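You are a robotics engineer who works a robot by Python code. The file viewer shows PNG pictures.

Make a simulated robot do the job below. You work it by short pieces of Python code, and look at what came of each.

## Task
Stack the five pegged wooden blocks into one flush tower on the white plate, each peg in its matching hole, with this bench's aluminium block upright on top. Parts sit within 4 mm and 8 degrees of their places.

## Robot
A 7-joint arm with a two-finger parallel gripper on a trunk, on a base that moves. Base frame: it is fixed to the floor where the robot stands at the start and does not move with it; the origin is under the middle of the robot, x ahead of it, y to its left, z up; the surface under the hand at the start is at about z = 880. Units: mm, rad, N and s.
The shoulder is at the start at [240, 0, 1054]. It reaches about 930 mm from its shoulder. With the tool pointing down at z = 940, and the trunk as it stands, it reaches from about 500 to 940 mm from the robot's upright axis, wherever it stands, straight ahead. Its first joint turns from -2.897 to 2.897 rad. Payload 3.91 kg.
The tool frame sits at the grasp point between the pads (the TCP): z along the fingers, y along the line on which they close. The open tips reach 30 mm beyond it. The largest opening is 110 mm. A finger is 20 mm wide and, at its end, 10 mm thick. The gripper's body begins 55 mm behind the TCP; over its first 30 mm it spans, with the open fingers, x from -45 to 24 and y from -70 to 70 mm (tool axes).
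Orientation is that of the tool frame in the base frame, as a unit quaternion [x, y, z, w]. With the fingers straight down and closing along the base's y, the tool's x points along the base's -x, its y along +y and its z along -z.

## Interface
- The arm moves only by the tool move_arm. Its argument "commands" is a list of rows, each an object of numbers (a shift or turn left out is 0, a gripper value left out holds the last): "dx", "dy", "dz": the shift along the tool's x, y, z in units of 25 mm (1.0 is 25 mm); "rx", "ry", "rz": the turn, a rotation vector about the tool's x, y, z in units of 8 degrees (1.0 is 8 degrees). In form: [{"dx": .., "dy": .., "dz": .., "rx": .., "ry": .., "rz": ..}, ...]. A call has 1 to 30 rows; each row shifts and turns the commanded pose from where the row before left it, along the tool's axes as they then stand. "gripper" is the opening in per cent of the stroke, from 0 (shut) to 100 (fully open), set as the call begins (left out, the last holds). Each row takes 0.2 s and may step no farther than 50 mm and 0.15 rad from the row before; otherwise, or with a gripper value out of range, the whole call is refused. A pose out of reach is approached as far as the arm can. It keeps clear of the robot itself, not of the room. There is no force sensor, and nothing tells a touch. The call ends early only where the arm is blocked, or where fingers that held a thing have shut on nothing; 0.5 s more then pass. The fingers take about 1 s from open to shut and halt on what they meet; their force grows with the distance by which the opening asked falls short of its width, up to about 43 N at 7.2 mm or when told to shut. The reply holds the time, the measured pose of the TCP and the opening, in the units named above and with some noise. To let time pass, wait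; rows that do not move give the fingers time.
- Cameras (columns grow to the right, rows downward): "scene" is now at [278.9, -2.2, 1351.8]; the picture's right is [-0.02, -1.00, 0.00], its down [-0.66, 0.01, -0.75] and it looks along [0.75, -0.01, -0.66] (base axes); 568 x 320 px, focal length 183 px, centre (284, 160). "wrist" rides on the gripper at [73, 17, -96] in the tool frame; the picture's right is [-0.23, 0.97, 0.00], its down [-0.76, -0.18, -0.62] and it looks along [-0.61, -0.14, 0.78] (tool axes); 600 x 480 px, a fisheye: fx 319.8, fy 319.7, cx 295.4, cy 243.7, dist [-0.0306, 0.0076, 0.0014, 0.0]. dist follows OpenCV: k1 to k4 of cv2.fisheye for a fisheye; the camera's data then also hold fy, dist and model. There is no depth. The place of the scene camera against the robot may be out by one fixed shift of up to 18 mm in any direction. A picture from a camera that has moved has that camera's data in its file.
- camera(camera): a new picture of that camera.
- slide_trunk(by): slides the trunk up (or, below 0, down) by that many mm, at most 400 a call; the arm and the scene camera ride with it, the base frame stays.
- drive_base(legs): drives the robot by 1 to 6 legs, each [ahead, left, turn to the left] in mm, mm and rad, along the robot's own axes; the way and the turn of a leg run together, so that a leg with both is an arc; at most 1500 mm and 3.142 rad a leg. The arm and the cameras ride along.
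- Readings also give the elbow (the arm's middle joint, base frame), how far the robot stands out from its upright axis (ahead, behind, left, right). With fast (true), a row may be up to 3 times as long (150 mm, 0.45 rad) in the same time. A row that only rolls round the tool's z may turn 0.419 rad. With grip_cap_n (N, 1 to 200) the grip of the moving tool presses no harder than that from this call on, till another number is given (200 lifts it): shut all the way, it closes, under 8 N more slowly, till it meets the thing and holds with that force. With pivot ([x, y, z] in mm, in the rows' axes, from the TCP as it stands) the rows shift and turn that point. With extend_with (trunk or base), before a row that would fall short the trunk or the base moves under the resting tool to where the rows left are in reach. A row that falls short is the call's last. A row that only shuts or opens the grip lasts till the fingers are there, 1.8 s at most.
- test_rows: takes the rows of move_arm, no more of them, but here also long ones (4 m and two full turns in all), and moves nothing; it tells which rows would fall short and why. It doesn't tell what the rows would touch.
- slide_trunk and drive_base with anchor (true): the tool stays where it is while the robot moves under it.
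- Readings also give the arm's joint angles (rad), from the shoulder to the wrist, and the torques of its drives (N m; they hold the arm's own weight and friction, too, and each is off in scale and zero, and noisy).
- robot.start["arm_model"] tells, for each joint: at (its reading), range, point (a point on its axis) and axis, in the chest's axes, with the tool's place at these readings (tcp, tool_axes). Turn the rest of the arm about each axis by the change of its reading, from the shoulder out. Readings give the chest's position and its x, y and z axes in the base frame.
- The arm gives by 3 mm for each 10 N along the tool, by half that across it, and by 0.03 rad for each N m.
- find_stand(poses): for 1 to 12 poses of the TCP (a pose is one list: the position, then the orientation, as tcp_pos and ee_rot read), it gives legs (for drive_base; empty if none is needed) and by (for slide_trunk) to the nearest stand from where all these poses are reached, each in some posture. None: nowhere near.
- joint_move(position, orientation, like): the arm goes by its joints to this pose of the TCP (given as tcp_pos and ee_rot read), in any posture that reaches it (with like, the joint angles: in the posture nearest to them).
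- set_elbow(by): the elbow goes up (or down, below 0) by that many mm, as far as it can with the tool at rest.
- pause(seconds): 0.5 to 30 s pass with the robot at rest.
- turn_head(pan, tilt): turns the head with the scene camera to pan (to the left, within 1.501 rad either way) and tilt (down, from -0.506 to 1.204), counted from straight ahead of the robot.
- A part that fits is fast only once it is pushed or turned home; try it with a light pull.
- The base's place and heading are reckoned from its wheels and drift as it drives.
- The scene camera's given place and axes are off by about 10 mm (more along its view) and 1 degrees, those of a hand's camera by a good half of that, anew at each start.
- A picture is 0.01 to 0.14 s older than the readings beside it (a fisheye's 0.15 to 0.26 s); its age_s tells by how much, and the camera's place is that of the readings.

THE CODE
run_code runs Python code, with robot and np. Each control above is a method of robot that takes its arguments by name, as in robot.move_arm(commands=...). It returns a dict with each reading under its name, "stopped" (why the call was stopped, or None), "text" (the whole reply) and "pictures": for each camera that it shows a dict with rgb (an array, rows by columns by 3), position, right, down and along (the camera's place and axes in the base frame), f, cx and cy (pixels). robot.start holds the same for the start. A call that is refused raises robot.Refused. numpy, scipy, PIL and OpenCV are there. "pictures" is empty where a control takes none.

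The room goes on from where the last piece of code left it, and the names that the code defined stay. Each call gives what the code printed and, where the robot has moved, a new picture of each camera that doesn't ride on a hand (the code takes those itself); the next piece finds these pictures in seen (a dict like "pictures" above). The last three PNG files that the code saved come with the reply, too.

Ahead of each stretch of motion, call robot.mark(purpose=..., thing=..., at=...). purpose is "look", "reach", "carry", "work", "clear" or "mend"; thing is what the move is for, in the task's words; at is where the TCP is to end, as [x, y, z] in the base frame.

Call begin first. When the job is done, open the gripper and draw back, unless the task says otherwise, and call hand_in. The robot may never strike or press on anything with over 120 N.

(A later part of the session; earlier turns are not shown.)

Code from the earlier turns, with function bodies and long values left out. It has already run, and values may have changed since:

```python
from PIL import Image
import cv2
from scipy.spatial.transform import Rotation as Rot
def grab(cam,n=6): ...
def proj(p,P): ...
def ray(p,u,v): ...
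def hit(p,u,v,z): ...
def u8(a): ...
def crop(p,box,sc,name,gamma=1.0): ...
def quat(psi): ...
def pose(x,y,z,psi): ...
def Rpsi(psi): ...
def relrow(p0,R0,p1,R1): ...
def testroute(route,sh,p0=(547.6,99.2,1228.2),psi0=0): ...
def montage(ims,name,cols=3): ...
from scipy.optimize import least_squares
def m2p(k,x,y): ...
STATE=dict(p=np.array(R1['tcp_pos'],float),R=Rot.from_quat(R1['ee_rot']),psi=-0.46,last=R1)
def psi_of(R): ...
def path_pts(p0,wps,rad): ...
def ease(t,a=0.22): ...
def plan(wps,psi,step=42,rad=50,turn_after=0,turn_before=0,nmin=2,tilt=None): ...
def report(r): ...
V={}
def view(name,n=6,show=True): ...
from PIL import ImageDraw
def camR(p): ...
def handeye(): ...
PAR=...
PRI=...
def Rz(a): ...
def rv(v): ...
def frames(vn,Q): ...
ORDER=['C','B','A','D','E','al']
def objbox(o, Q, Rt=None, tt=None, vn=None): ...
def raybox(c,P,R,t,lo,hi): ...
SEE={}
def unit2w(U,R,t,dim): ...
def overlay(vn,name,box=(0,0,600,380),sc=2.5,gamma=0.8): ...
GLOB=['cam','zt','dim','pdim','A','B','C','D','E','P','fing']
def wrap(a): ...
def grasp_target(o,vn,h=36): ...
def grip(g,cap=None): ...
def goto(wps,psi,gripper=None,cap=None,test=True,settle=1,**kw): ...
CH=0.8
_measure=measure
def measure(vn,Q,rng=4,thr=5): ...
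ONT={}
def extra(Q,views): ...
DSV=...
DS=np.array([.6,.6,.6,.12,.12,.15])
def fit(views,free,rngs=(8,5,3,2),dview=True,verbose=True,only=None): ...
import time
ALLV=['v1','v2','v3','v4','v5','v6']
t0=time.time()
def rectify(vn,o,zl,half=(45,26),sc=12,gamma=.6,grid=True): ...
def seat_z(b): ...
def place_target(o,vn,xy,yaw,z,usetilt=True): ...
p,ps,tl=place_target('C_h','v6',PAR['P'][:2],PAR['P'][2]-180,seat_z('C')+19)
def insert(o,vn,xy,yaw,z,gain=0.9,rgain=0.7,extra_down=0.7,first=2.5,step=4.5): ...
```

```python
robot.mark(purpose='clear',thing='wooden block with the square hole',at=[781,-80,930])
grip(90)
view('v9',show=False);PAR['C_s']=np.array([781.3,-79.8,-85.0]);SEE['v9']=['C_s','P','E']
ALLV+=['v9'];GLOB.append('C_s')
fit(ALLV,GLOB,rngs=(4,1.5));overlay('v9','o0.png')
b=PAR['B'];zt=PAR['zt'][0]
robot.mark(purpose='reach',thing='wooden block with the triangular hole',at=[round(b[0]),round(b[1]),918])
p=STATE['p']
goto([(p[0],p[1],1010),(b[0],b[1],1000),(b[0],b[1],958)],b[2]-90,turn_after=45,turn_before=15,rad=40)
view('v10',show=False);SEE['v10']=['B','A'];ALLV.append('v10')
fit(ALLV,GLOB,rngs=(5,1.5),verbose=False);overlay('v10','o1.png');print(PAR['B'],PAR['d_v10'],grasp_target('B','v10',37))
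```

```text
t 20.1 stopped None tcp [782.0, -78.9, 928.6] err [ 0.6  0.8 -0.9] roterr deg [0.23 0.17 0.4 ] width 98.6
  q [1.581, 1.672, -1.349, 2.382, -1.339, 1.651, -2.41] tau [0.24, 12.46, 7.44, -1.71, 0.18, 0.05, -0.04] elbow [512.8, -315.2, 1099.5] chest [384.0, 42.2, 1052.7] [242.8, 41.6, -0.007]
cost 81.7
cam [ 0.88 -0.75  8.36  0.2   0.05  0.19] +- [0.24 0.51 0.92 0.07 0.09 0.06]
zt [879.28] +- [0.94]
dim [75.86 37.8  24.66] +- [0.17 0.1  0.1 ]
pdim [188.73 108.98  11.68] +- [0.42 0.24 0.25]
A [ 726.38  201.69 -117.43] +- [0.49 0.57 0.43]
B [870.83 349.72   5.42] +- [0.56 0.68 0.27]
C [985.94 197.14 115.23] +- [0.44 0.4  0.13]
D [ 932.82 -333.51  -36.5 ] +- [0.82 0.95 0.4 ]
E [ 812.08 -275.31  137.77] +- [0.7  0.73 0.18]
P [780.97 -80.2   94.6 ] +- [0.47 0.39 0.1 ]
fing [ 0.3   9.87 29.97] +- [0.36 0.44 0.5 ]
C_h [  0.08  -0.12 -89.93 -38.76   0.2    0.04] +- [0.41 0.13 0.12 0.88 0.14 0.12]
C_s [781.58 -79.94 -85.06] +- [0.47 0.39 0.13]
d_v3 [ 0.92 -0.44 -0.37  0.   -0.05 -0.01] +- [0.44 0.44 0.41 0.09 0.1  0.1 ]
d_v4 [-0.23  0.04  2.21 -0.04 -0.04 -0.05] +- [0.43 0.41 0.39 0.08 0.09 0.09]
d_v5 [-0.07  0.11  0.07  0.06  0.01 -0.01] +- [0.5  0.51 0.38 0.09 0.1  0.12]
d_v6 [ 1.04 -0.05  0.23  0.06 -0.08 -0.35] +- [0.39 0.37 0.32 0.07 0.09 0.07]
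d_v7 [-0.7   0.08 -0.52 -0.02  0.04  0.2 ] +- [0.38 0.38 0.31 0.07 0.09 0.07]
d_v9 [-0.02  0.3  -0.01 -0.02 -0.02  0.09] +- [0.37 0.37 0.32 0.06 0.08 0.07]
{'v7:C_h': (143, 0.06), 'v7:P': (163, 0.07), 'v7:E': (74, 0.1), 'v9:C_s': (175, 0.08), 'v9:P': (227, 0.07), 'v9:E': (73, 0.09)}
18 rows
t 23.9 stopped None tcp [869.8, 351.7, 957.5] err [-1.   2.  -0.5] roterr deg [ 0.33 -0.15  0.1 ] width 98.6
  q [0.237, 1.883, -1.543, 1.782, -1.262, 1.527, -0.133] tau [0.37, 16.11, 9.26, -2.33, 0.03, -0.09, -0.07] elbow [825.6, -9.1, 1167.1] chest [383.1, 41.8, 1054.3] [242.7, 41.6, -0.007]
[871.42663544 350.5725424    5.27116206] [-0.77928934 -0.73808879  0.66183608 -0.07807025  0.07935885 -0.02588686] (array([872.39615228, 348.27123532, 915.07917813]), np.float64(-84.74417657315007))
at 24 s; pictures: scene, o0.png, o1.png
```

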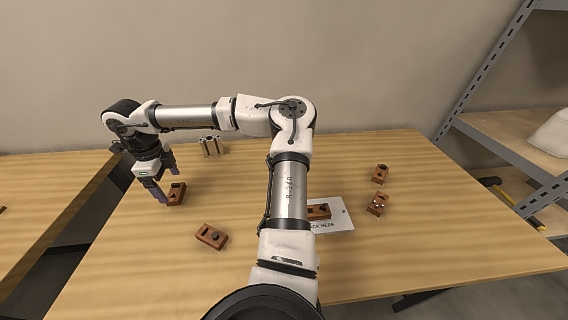

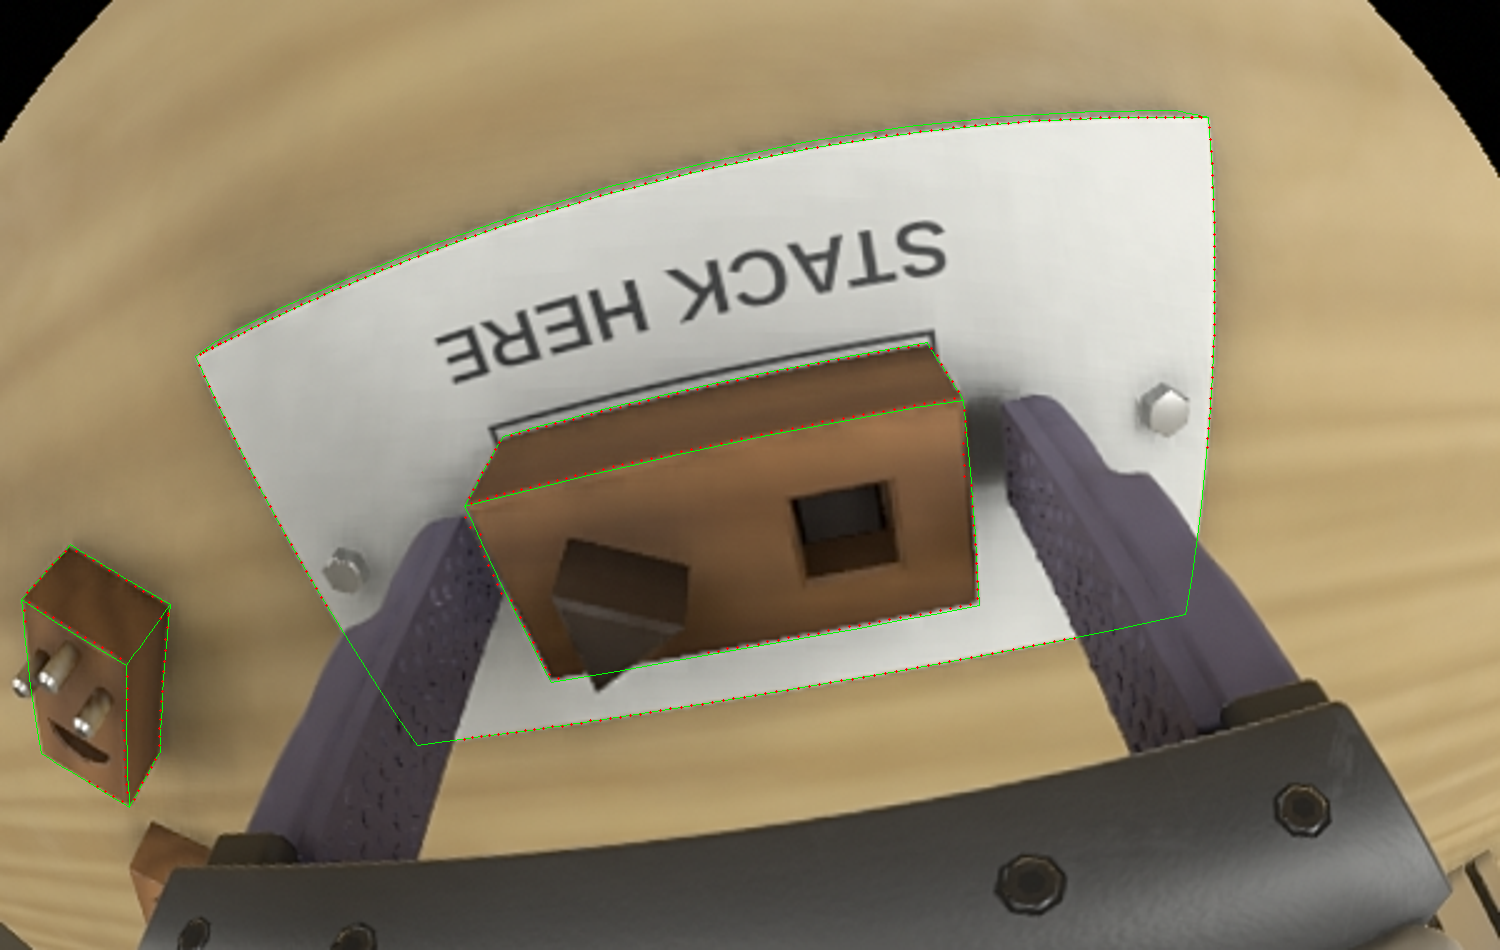

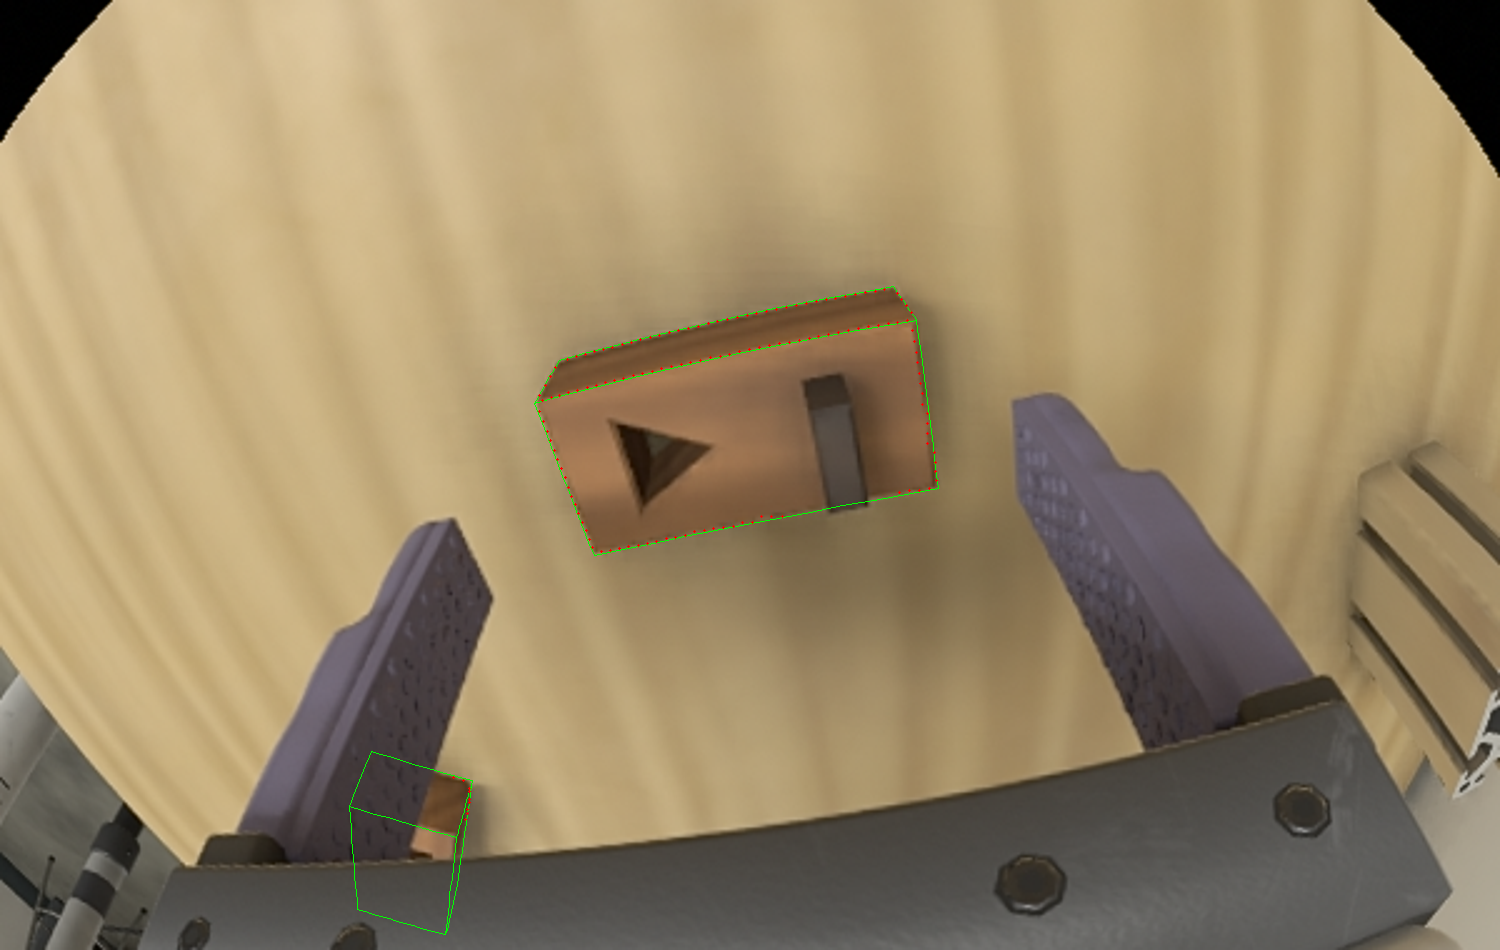

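```python
def pick(b,vn,vnew,h=38):
    p,ps=grasp_target(b,vn,h);p[:2]=STATE['p'][:2]+0.8*(p[:2]-STATE['p'][:2])
    assert np.linalg.norm(p[:2]-STATE['p'][:2])<7
    goto([p],ps,step=20,settle=0);r=grip(0,cap=35)
    assert 72<r['width']<78
    view(vnew,show=False);o=b+'_h';PAR[o]=np.array([0,0,wrap(PAR[b][2]-ps),-h,0,0.]);SEE[vnew]=[o];ONT[vnew]=o;ALLV.append(vnew);GLOB.append(o)
    fit([vnew],[o],rngs=(6,3,1.5))
pick('B','v10','v11')
c=PAR['C_s'];z=seat_z('B')-PAR['B_h'][3]+1
robot.mark(purpose='carry',thing='wooden block with the triangular hole',at=[781,-80,round(z)])
p=STATE['p']
goto([(p[0],p[1],1015),(c[0],c[1],1020),(c[0],c[1],z+21)],4.7,turn_after=35,turn_before=20,rad=45)
view('v12',show=False);SEE['v12']=['B_h','C_s','P','E'];ALLV.append('v12')
fit(ALLV,GLOB,rngs=(5,1.5));overlay('v12','o1.png')
place_target('B_h','v12',PAR['C_s'][:2],PAR['C_s'][2]+180,seat_z('B'));
```

```text
3 rows
t 24.9 stopped None tcp [871.6, 349.1, 916.4] err [-0.5  0.5  0.3] roterr deg [ 0.42 -0.22  0.26] width 98.6
  q [0.243, 1.833, -1.606, 1.817, -1.326, 1.47, -0.119] tau [0.17, 16.14, 9.11, -1.54, 0.03, -0.07, 0.02] elbow [829.2, -10.4, 1147.6] chest [383.3, 41.7, 1054.3] [242.8, 41.6, -0.007]
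t 26.0 stopped None tcp [871.5, 349.1, 916.4] err [-0.6  0.5  0.3] roterr deg [ 0.33 -0.15 -0.31] width 74.9
  q [0.243, 1.834, -1.607, 1.817, -1.326, 1.468, -0.11] tau [0.47, 16.84, 9.47, -1.65, 0.07, -0.04, -0.01] elbow [829.2, -10.4, 1147.6] chest [383.1, 41.7, 1054.3] [242.7, 41.6, -0.007]
cost 4.2
B_h [ -1.28  -0.27  90.17 -36.55  -0.14  -0.35] +- [0.08 0.11 0.12 0.14 0.19 0.13]
d_v11 [ 0.    0.    0.04  0.01  0.01 -0.  ] +- [0.6  0.6  0.26 0.11 0.12 0.15]
{'v11:B_h': (147, 0.07)}
18 rows
t 29.8 stopped None tcp [781.2, -77.8, 972.9] err [-0.1  2.  -1.1] roterr deg [-0.11 -0.    0.11] width 74.9
  q [1.576, 1.716, -1.23, 2.347, -1.229, 1.705, -2.414] tau [0.54, 12.58, 7.27, -1.91, 0.02, -0.08, 0.06] elbow [513.0, -313.1, 1117.7] chest [383.1, 41.7, 1053.9] [242.7, 41.6, -0.007]
cost 108.3
cam [ 0.92 -0.82  7.96  0.21  0.02  0.22] +- [0.23 0.5  0.89 0.06 0.08 0.05]
zt [879.08] +- [0.9]
dim [75.95 37.87 24.7 ] +- [0.15 0.09 0.09]
pdim [189.05 109.14  11.83] +- [0.38 0.22 0.23]
A [ 726.36  202.39 -117.5 ] +- [0.43 0.5  0.39]
B [871.44 350.56   5.27] +- [0.43 0.57 0.15]
C [986.43 197.44 115.11] +- [0.37 0.35 0.12]
D [ 932.45 -334.02  -36.57] +- [0.74 0.87 0.39]
E [ 811.6  -275.6   137.72] +- [0.63 0.65 0.16]
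P [780.67 -80.02  94.51] +- [0.44 0.35 0.09]
fing [ 0.42  9.72 29.97] +- [0.35 0.43 0.5 ]
C_h [ -0.12  -0.09 -89.98 -38.69   0.18   0.04] +- [0.38 0.13 0.11 0.86 0.14 0.12]
C_s [781.29 -79.75 -85.15] +- [0.44 0.34 0.12]
B_h [ -1.24  -0.25  90.18 -36.57  -0.11  -0.32] +- [0.39 0.13 0.13 0.86 0.17 0.13]
d_v6 [ 1.04  0.08  0.26  0.08 -0.07 -0.39] +- [0.37 0.35 0.29 0.07 0.09 0.07]
d_v7 [-0.76  0.21 -0.57  0.    0.05  0.16] +- [0.35 0.35 0.27 0.07 0.09 0.06]
d_v9 [-0.08  0.49 -0.1  -0.   -0.    0.05] +- [0.33 0.32 0.27 0.06 0.08 0.06]
d_v10 [-0.76 -0.75  0.74 -0.08  0.08 -0.03] +- [0.44 0.44 0.34 0.1  0.1  0.1 ]
d_v11 [ 0.   -0.    0.14  0.    0.02 -0.  ] +- [0.6  0.6  0.33 0.11 0.11 0.15]
d_v12 [ 0.05 -0.32 -0.81  0.05  0.05  0.12] +- [0.36 0.34 0.27 0.07 0.09 0.07]
{'v11:B_h': (145, 0.1), 'v12:B_h': (141, 0.15), 'v12:C_s': (80, 0.07), 'v12:P': (148, 0.06), 'v12:E': (75, 0.08)}
block at [779.45 -79.23 936.4 ] to go [  1.84  -0.52 -20.78] turn [ 0.28  0.42 -0.23]
at 30 s; pictures: scene, o1.png
```

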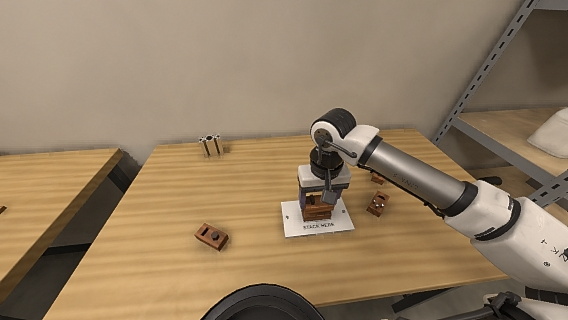

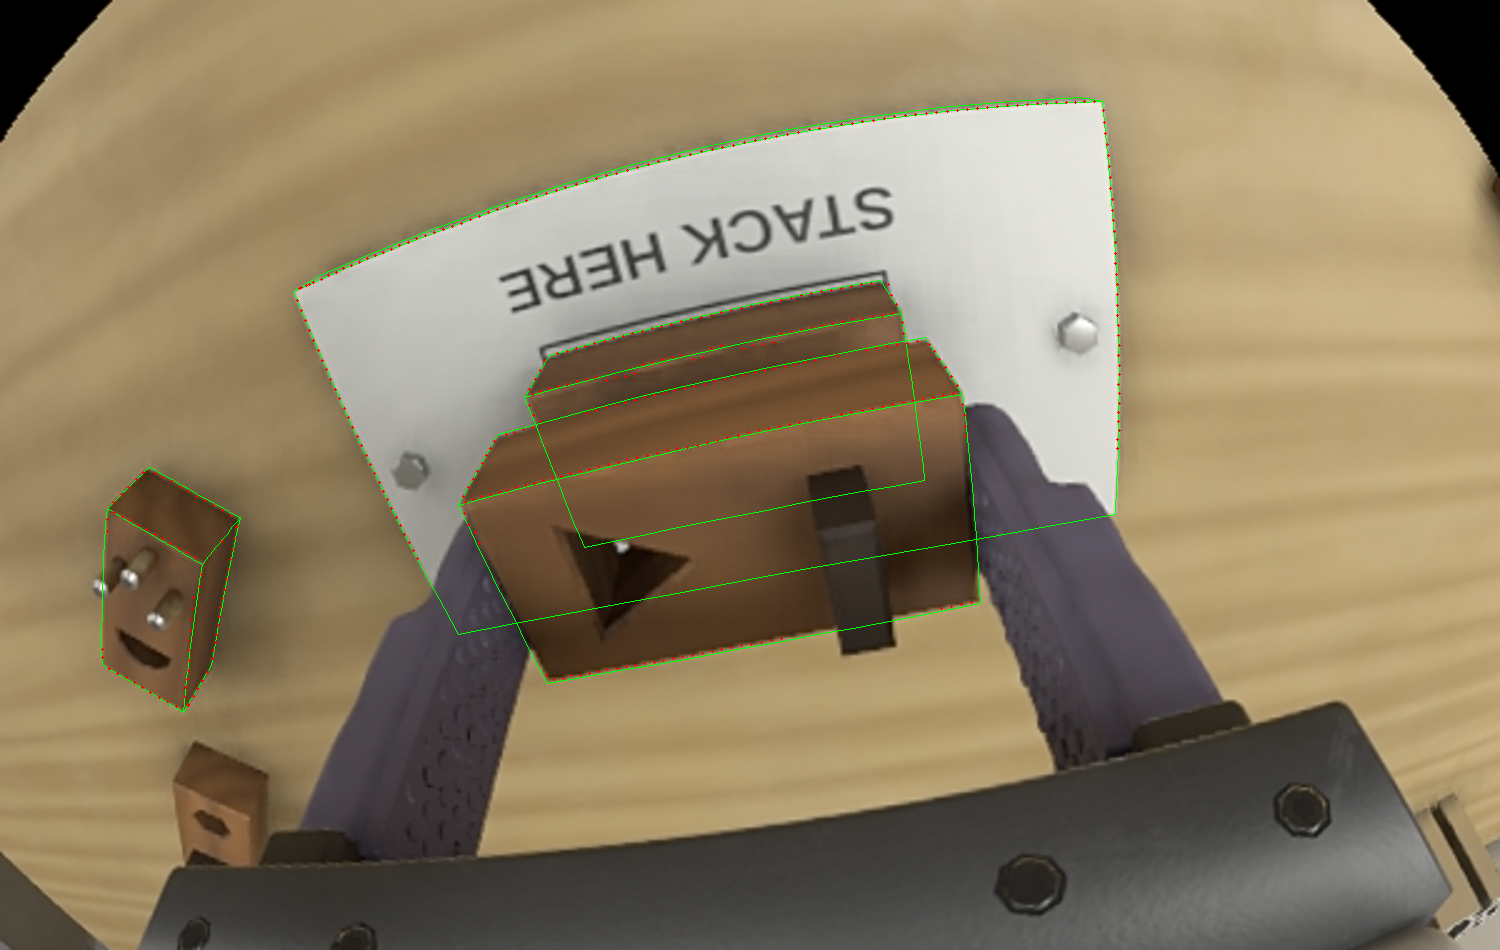

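```python
def seat(b,vn,vnew,others):
    k=ORDER.index(b);lo=PAR[ORDER[k-1]+'_s'];o=b+'_h'
    insert(o,vn,lo[:2],lo[2]+180,seat_z(b),extra_down=1.3,first=3.5)
    view(vnew,show=False);PAR[o+'2']=PAR[o].copy();SEE[vnew]=[o+'2']+[x+'_s' for x in ORDER[:k]]+others
    fit([vnew],[o+'2'],rngs=(5,2,1.5));overlay(vnew,'o1.png')
    place_target(o+'2',vnew,lo[:2],lo[2]+180,seat_z(b))
seat('B','v12','v13',['P','E'])
```

```text
block at [779.45 -79.23 936.4 ] to go [  1.84  -0.52 -20.78] turn [ 0.28  0.42 -0.23]
t 31.3 stopped None tcp [784.4, -80.7, 952.4] err [ 1.2 -0.2  0.5] roterr deg [0.13 0.06 0.28] width 74.9
  q [1.573, 1.688, -1.286, 2.354, -1.278, 1.686, -2.417] tau [0.39, 12.37, 5.72, -1.21, 0.05, -0.06, 0.03] elbow [513.7, -313.3, 1103.5] chest [382.9, 41.9, 1054.1] [242.7, 41.6, -0.007]
cost 12.3
B_h2 [ -1.19  -0.23  90.17 -36.56  -0.06  -0.28] +- [0.18 0.11 0.28 0.19 0.4  0.29]
d_v13 [-0.33  0.33  0.09  0.1   0.06  0.04] +- [0.23 0.21 0.12 0.05 0.09 0.02]
{'v13:B_h2': (103, 0.07), 'v13:C_s': (46, 0.34), 'v13:P': (163, 0.08), 'v13:E': (76, 0.08)}
block at [781.62 -79.86 916.02] to go [-0.33  0.11 -0.4 ] turn [-0.31 -0.   -0.18]
at 31 s; pictures: scene, o1.png
```

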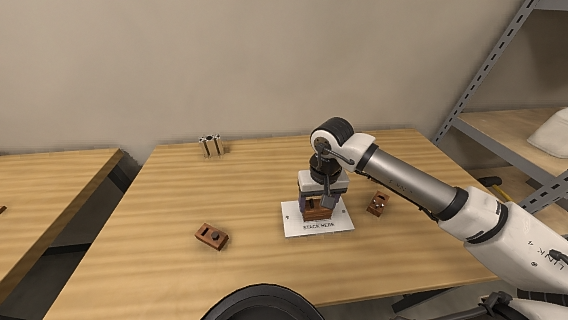

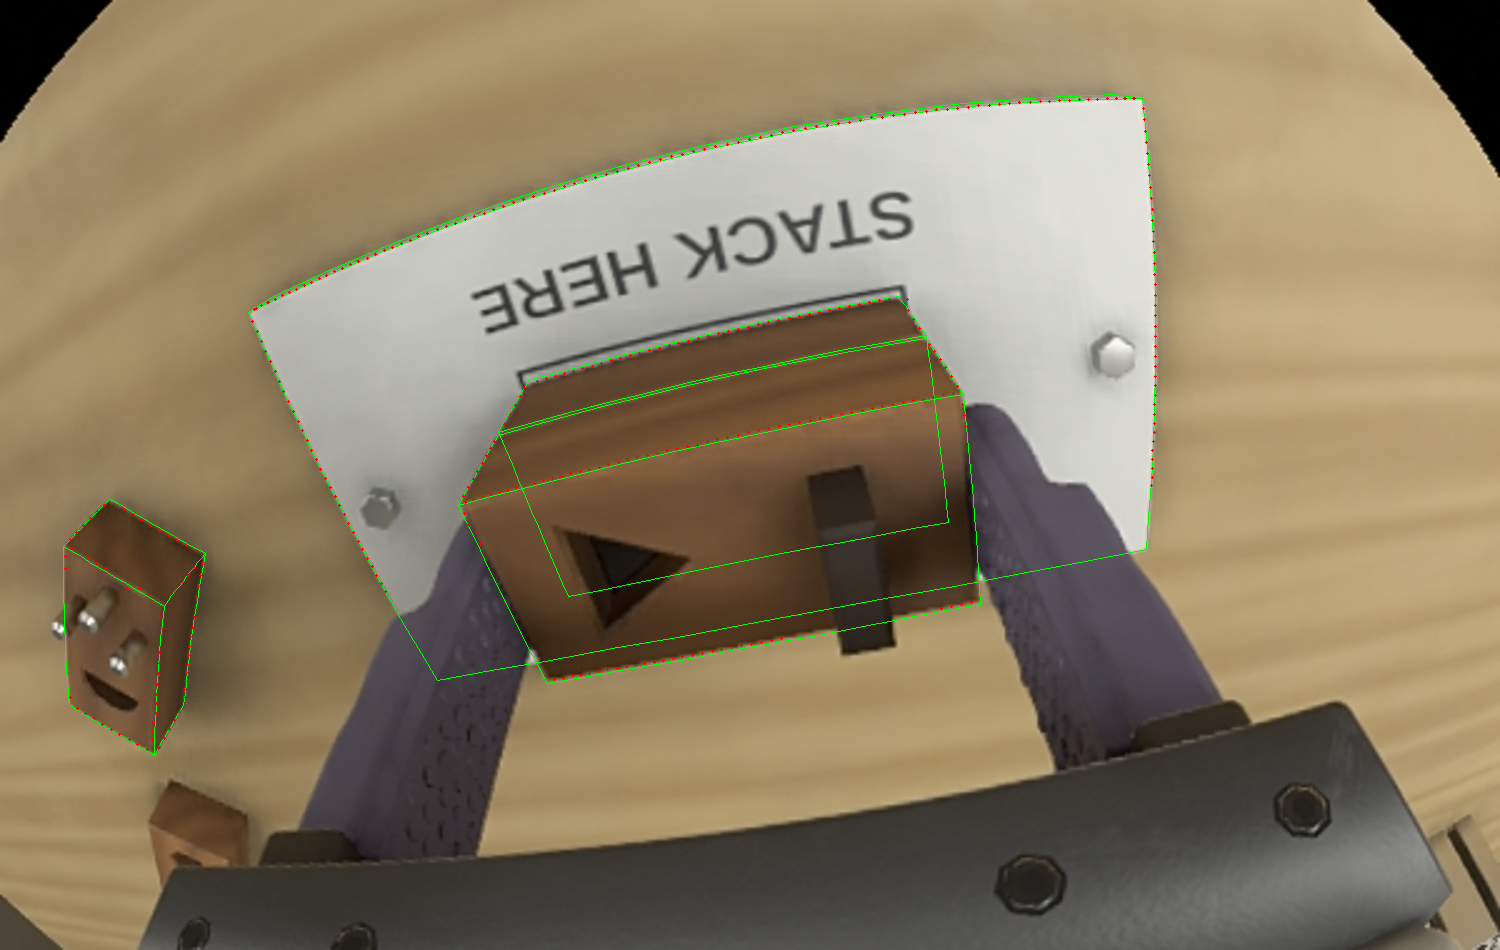

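```python
def release(b,vn,vnew,others,thing):
    robot.mark(purpose='clear',thing=thing,at=[round(float(x)) for x in STATE['p']])
    grip(90);view(vnew,show=False)
    c,Rt,tt=frames(vn,PAR);R,t,dim=objbox(b+'_h2',PAR,Rt,tt,vn);k=ORDER.index(b)
    PAR[b+'_s']=np.array([t[0],t[1],np.degrees(np.arctan2(R[1,0],R[0,0]))]);SEE[vnew]=[x+'_s' for x in ORDER[:k+1]]+others
    ALLV.append(vnew);GLOB.append(b+'_s');fit([vnew],[b+'_s'],rngs=(4,1.5))
release('B','v13','v14',['P','E'],'wooden block with the triangular hole')
b=PAR['A']
robot.mark(purpose='reach',thing='wooden block with the slot hole',at=[round(b[0]),round(b[1]),917])
p=STATE['p']
goto([(p[0],p[1],1020),(b[0],b[1],1005),(b[0],b[1],958)],b[2]+90,turn_after=45,turn_before=15,rad=40)
view('v15',show=False);SEE['v15']=['A','B'];ALLV.append('v15')
fit(ALLV,GLOB,rngs=(5,1.5),verbose=False);overlay('v15','o1.png');print(PAR['A'],PAR['d_v15'],grasp_target('A','v15',38))
```

```text
t 32.1 stopped None tcp [782.8, -79.2, 950.6] err [-0.4  1.3 -1.3] roterr deg [0.13 0.06 0.28] width 99.2
  q [1.574, 1.686, -1.292, 2.358, -1.283, 1.682, -2.416] tau [0.71, 12.54, 7.73, -1.5, 0.14, -0.02, 0.01] elbow [512.3, -315.5, 1102.6] chest [383.1, 41.8, 1053.9] [242.7, 41.6, -0.007]
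cost 22.4
B_s [781.8  -79.87  94.96] +- [0.09 0.1  0.13]
d_v14 [ 0.03  0.82 -0.34  0.03  0.09  0.15] +- [0.2  0.19 0.12 0.05 0.08 0.02]
{'v14:C_s': (48, 0.36), 'v14:B_s': (135, 0.2), 'v14:P': (166, 0.1), 'v14:E': (78, 0.09)}
13 rows
t 35.0 stopped None tcp [725.3, 202.2, 956.2] err [-1.1 -0.2 -1.8] roterr deg [ 0.36  0.03 -0.04] width 99.2
  q [0.705, 1.84, -1.283, 2.452, -1.183, 1.536, -0.888] tau [0.33, 11.36, 6.94, -2.71, 0.19, 0.06, -0.06] elbow [766.1, -160.9, 1162.6] chest [383.2, 41.7, 1054.4] [242.7, 41.6, -0.007]
[ 726.43203585  202.71422027 -117.59117559] [-0.43228026 -0.51936016  0.10211183 -0.07252155  0.04229454 -0.05567184] (array([728.3284911 , 202.28449955, 917.85593288]), np.float64(-27.621072407210804))
at 35 s; pictures: scene, o1.png
```

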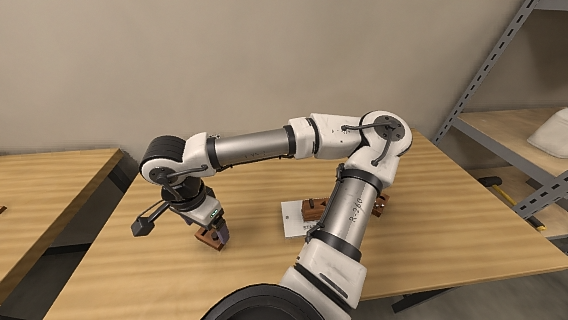

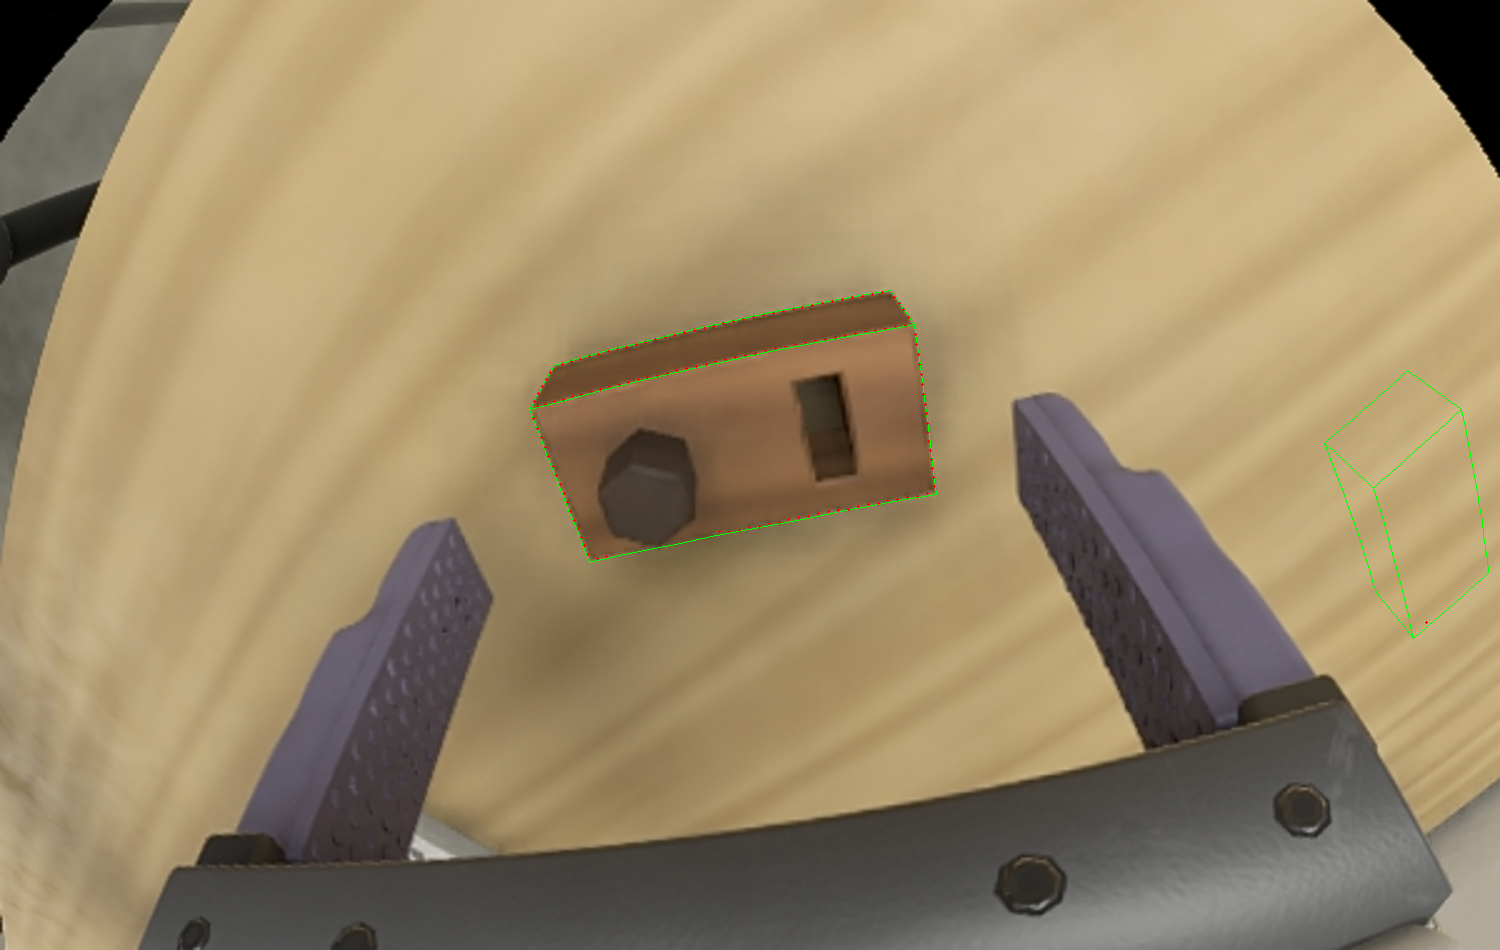

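```python
SEE['v15']=['A']
pick('A','v15','v16')
def carry(b,vnew,others,thing,hov=21):
    k=ORDER.index(b);c=PAR[ORDER[k-1]+'_s'];h=PAR[b+'_h'];z=seat_z(b)-h[3]+1
    psi=wrap(c[2]+180-h[2]);assert abs(psi-4.7)<4
    xy=c[:2]-(Rz(psi)@np.array([h[0],h[1],0]))[:2]+[0.3,-0.5]
    robot.mark(purpose='carry',thing=thing,at=[round(xy[0]),round(xy[1]),round(z)])
    p=STATE['p']
    goto([(p[0],p[1],z+55),(xy[0],xy[1],z+66),(xy[0],xy[1],z+hov)],psi,turn_after=35,turn_before=20,rad=55)
    view(vnew,show=False);SEE[vnew]=[b+'_h']+[x+'_s' for x in ORDER[:k]]+others;ALLV.append(vnew)
    fit(ALLV,GLOB,rngs=(5,1.5));overlay(vnew,'o1.png');c=PAR[ORDER[k-1]+'_s']
    place_target(b+'_h',vnew,c[:2],c[2]+180,seat_z(b))
carry('A','v17',['P','E','D'],'wooden block with the slot hole')
```

```text
3 rows
t 36.0 stopped None tcp [726.0, 201.9, 917.3] err [-1.9 -0.4 -0.6] roterr deg [0.25 0.06 0.08] width 99.2
  q [0.693, 1.805, -1.407, 2.485, -1.3, 1.482, -0.871] tau [0.3, 11.71, 6.94, -1.55, 0.04, -0.1, 0.02] elbow [769.6, -158.5, 1144.1] chest [383.2, 41.7, 1054.4] [242.8, 41.6, -0.007]
t 37.4 stopped None tcp [725.8, 201.9, 917.3] err [-2.1 -0.4 -0.6] roterr deg [0.25 0.06 0.08] width 74.7
  q [0.693, 1.805, -1.407, 2.485, -1.3, 1.482, -0.869] tau [0.33, 11.95, 7.05, -1.98, 0.16, 0.02, -0.02] elbow [769.6, -158.5, 1144.1] chest [383.1, 41.7, 1054.4] [242.7, 41.6, -0.007]
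cost 2.0
A_h [  0.36  -0.15 -90.11 -37.85  -0.13  -0.14] +- [0.08 0.08 0.12 0.15 0.18 0.14]
d_v16 [-0.   -0.    0.14  0.02  0.01 -0.  ] +- [0.6  0.6  0.26 0.11 0.11 0.15]
{'v16:A_h': (143, 0.08)}
14 rows
t 40.4 stopped None tcp [781.8, -80.5, 999.5] err [ 0.3 -0.1 -1. ] roterr deg [ 0.12 -0.22  0.22] width 74.7
  q [1.578, 1.754, -1.169, 2.309, -1.161, 1.728, -2.436] tau [0.12, 12.41, 7.94, -2.58, 0.23, 0.01, 0.03] elbow [511.8, -310.2, 1133.2] chest [383.1, 42.7, 1054.1] [242.7, 41.6, -0.007]
cost 151.2
cam [ 0.95 -0.79  7.66  0.23  0.    0.23] +- [0.22 0.5  0.87 0.06 0.07 0.05]
zt [879.01] +- [0.87]
dim [76.03 37.9  24.78] +- [0.14 0.08 0.07]
pdim [189.12 109.21  12.02] +- [0.35 0.21 0.2 ]
A [ 726.42  202.73 -117.59] +- [0.39 0.44 0.18]
B [871.65 350.8    5.25] +- [0.39 0.53 0.15]
C [986.62 197.43 115.06] +- [0.35 0.33 0.11]
D [ 932.16 -334.62  -36.58] +- [0.66 0.77 0.34]
E [ 811.22 -275.96  137.67] +- [0.58 0.57 0.14]
P [780.41 -80.1   94.45] +- [0.41 0.3  0.08]
fing [ 0.52  9.67 29.97] +- [0.34 0.43 0.5 ]
C_h [ -0.23  -0.08 -90.   -38.67   0.16   0.02] +- [0.37 0.12 0.11 0.85 0.14 0.11]
C_s [781.09 -79.85 -85.14] +- [0.41 0.29 0.11]
B_h [ -1.36  -0.23  90.16 -36.55  -0.12  -0.33] +- [0.37 0.13 0.13 0.85 0.17 0.13]
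B_s [781.46 -79.97  94.91] +- [0.41 0.29 0.14]
A_h [  0.44  -0.12 -90.1  -37.91  -0.11  -0.11] +- [0.37 0.13 0.13 0.85 0.16 0.13]
d_v11 [-0.   -0.    0.06  0.01  0.02 -0.  ] +- [0.6  0.6  0.31 0.1  0.11 0.15]
d_v12 [ 0.01 -0.37 -0.83  0.05  0.05  0.08] +- [0.33 0.3  0.24 0.06 0.09 0.06]
d_v14 [-0.14  0.75 -0.39  0.05  0.06  0.1 ] +- [0.3  0.27 0.23 0.05 0.08 0.06]
d_v15 [-0.45 -0.5   0.04 -0.07  0.05 -0.06] +- [0.4  0.4  0.29 0.1  0.1  0.14]
d_v16 [-0.    0.    0.13  0.01  0.    0.  ] +- [0.6  0.6  0.31 0.11 0.11 0.15]
d_v17 [ 0.48 -0.05  0.43 -0.04 -0.03  0.15] +- [0.34 0.3  0.25 0.06 0.08 0.06]
{'v16:A_h': (143, 0.12), 'v17:A_h': (141, 0.13), 'v17:C_s': (34, 0.18), 'v17:B_s': (46, 0.44), 'v17:P': (135, 0.08), 'v17:E': (72, 0.13), 'v17:D': (31, 0.1)}
block at [781.46 -80.42 964.15] to go [ -0.     0.46 -23.57] turn [ 0.07  0.44 -0.25]
at 40 s; pictures: scene, o1.png
```

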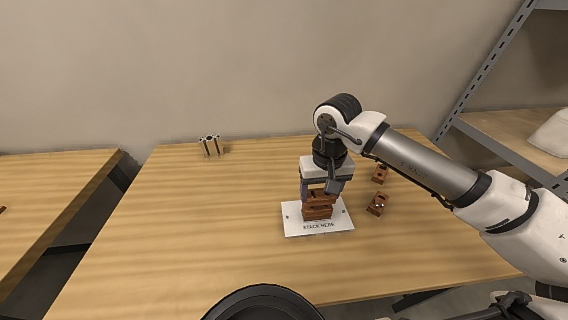

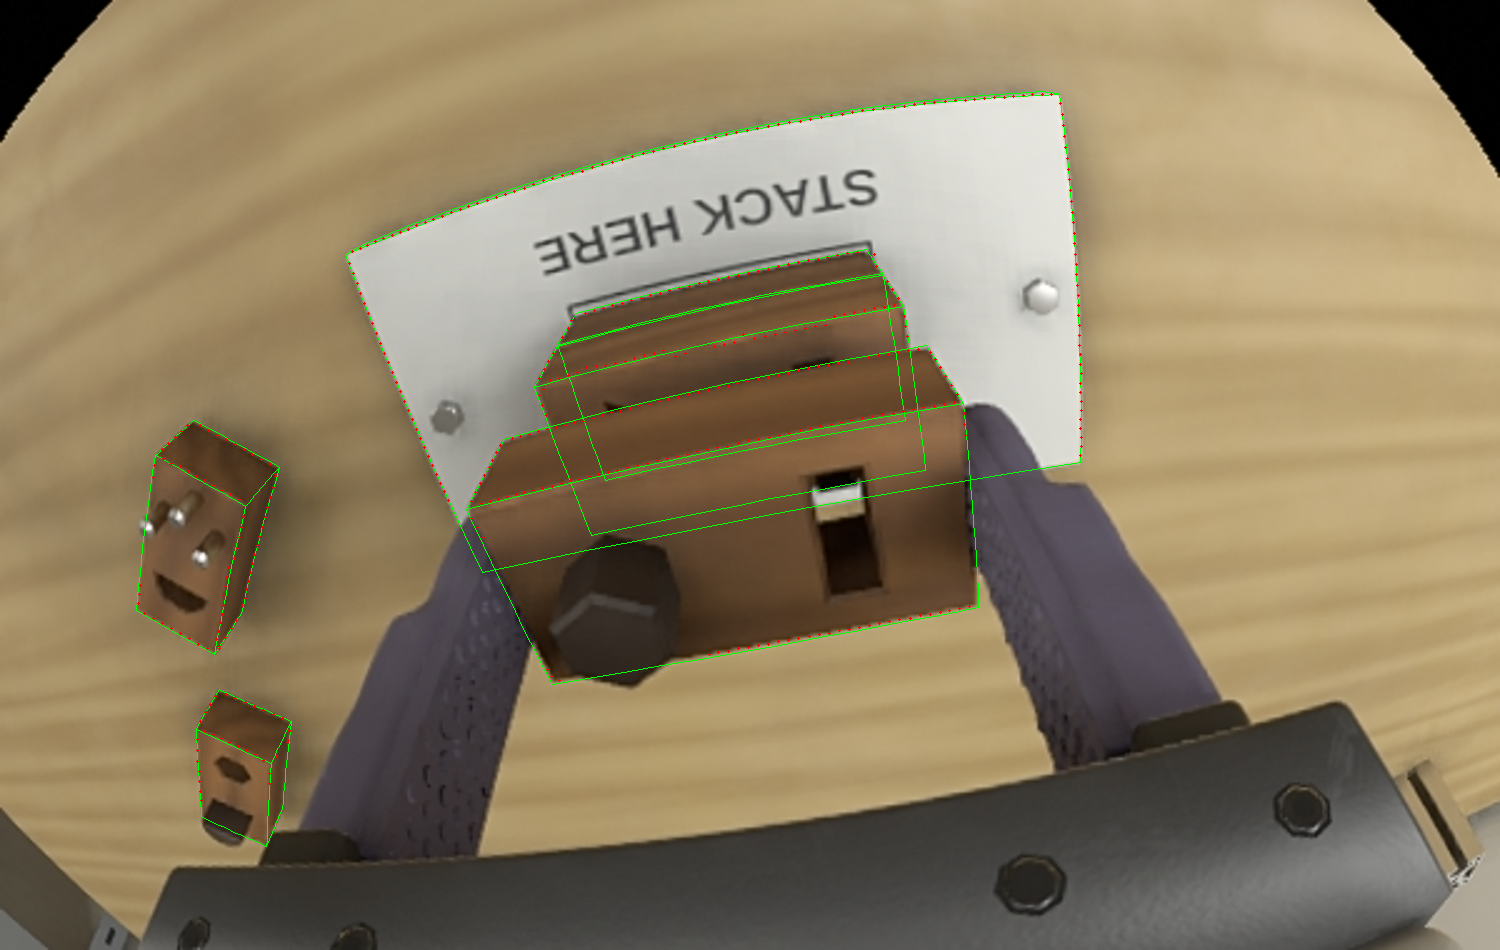

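```python
seat('A','v17','v18',['P','E'])
```

```text
block at [781.46 -80.42 964.15] to go [ -0.     0.46 -23.57] turn [ 0.07  0.44 -0.25]
t 41.8 stopped None tcp [783.0, -79.7, 979.7] err [1.2 0.3 4.1] roterr deg [ 0.17 -0.07 -0.17] width 74.7
  q [1.574, 1.73, -1.223, 2.332, -1.208, 1.707, -2.421] tau [0.87, 10.82, 4.23, -0.74, 0.01, -0.07, -0.07] elbow [515.0, -311.6, 1122.9] chest [381.8, 41.1, 1054.1] [242.7, 41.6, -0.007]
cost 9.2
A_h2 [  0.53  -0.13 -90.18 -38.01  -0.15  -0.1 ] +- [0.17 0.11 0.28 0.18 0.42 0.25]
d_v18 [-0.34  0.2   0.51 -0.01 -0.01  0.01] +- [0.27 0.2  0.14 0.05 0.08 0.03]
{'v18:A_h2': (98, 0.09), 'v18:C_s': (39, 0.18), 'v18:B_s': (9, 0.08), 'v18:P': (145, 0.06), 'v18:E': (76, 0.09)}
block at [781.63 -79.45 940.87] to go [-0.17 -0.51 -0.28] turn [0.06 0.01 0.38]
at 42 s; pictures: scene, o1.png
```

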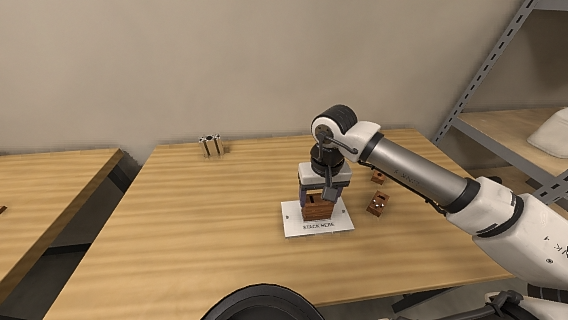

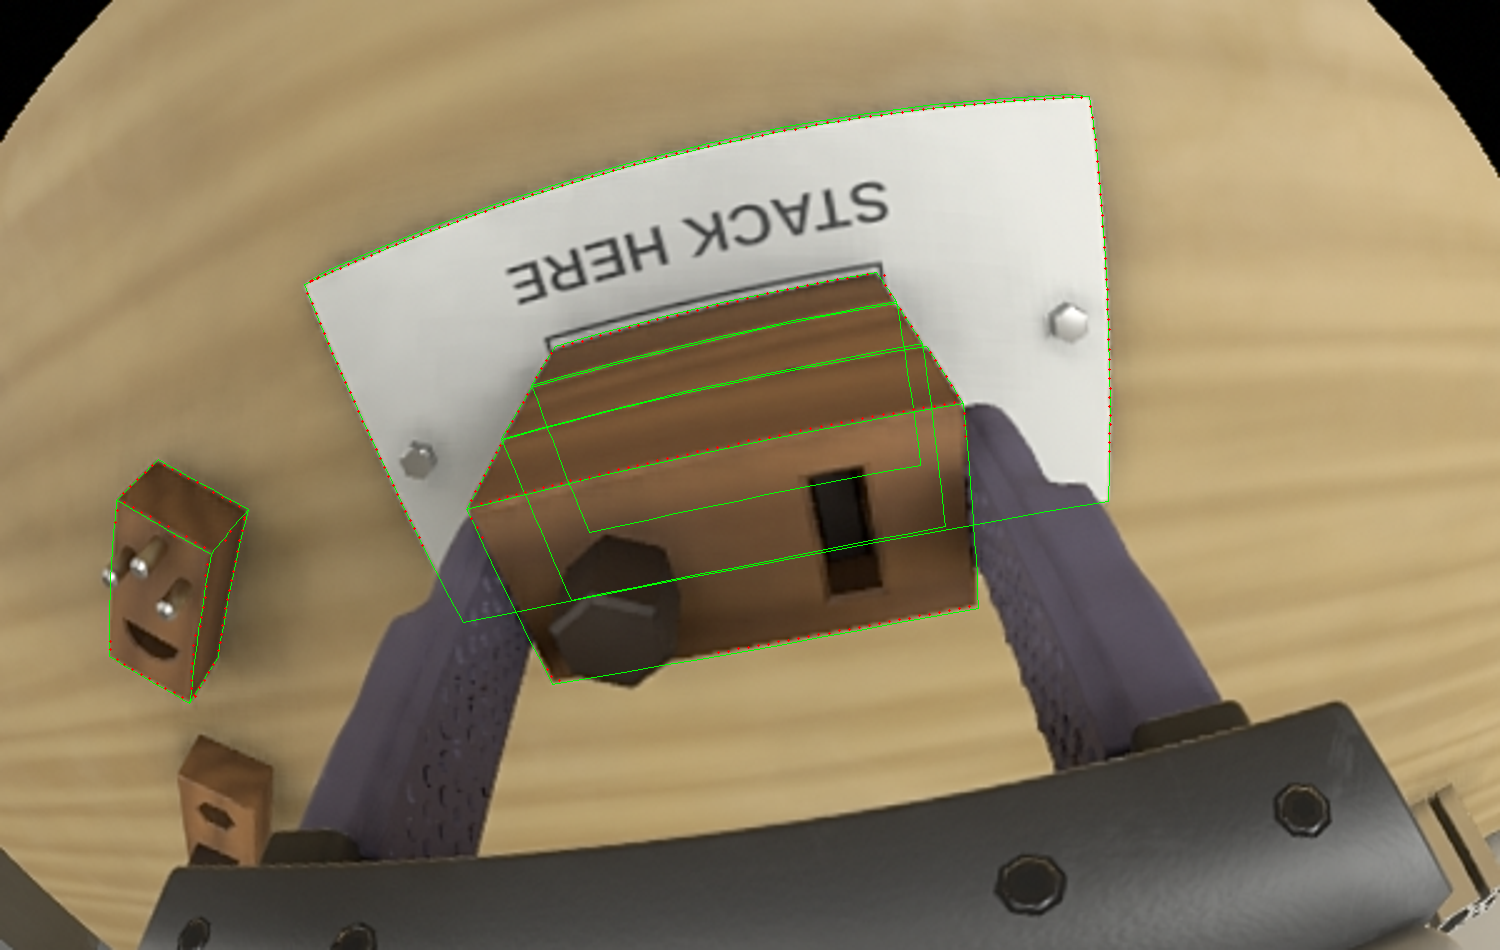

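```python
release('A','v18','v19',['P','E'],'wooden block with the slot hole')
b=PAR['D']
robot.mark(purpose='reach',thing='wooden block with the hexagonal hole',at=[round(b[0]),round(b[1]),917])
p=STATE['p']
goto([(p[0],p[1],1050),(b[0],b[1],1020),(b[0],b[1],960)],b[2]-90,turn_after=45,turn_before=10,rad=40)
view('v20',show=False);SEE['v20']=['D','E'];ALLV.append('v20')
fit(ALLV,GLOB,rngs=(6,3,1.5),verbose=False);overlay('v20','o1.png');print(PAR['D'],PAR['d_v20'],grasp_target('D','v20',38))
```

```text
t 42.7 stopped None tcp [782.4, -79.7, 975.4] err [ 0.6  0.3 -0.2] roterr deg [ 0.29 -0.18 -0.17] width 99.2
  q [1.578, 1.724, -1.229, 2.337, -1.215, 1.702, -2.419] tau [0.03, 13.19, 7.82, -2.47, 0.2, 0.09, -0.03] elbow [510.5, -314.1, 1120.9] chest [382.8, 41.6, 1053.3] [242.7, 41.6, -0.007]
cost 16.7
A_s [781.86 -79.39 -85.5 ] +- [0.11 0.1  0.13]
d_v19 [-0.87 -0.35 -0.01 -0.07  0.05  0.04] +- [0.24 0.19 0.12 0.04 0.08 0.03]
{'v19:C_s': (40, 0.2), 'v19:B_s': (11, 0.43), 'v19:A_s': (134, 0.12), 'v19:P': (142, 0.08), 'v19:E': (75, 0.1)}
27 rows
t 48.3 stopped None tcp [932.7, -334.5, 958.0] err [ 0.5  0.1 -2. ] roterr deg [ 0.    0.   -0.03] width 99.2
  q [1.401, 1.869, -1.637, 1.401, -1.265, 1.559, -0.951] tau [0.5, 19.88, 8.94, -1.94, 0.07, -0.05, 0.01] elbow [574.2, -294.4, 1155.9] chest [382.8, 41.6, 1052.9] [242.7, 41.6, -0.007]
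[ 932.5433435  -334.13674795  -36.53429052] [-0.18278002 -0.19105205 -0.19834218  0.03332144  0.02433461 -0.02335337] (array([ 930.87356291, -334.75191175,  917.69079848]), np.float64(-126.46080443146711))
at 48 s; pictures: scene, o1.png
```

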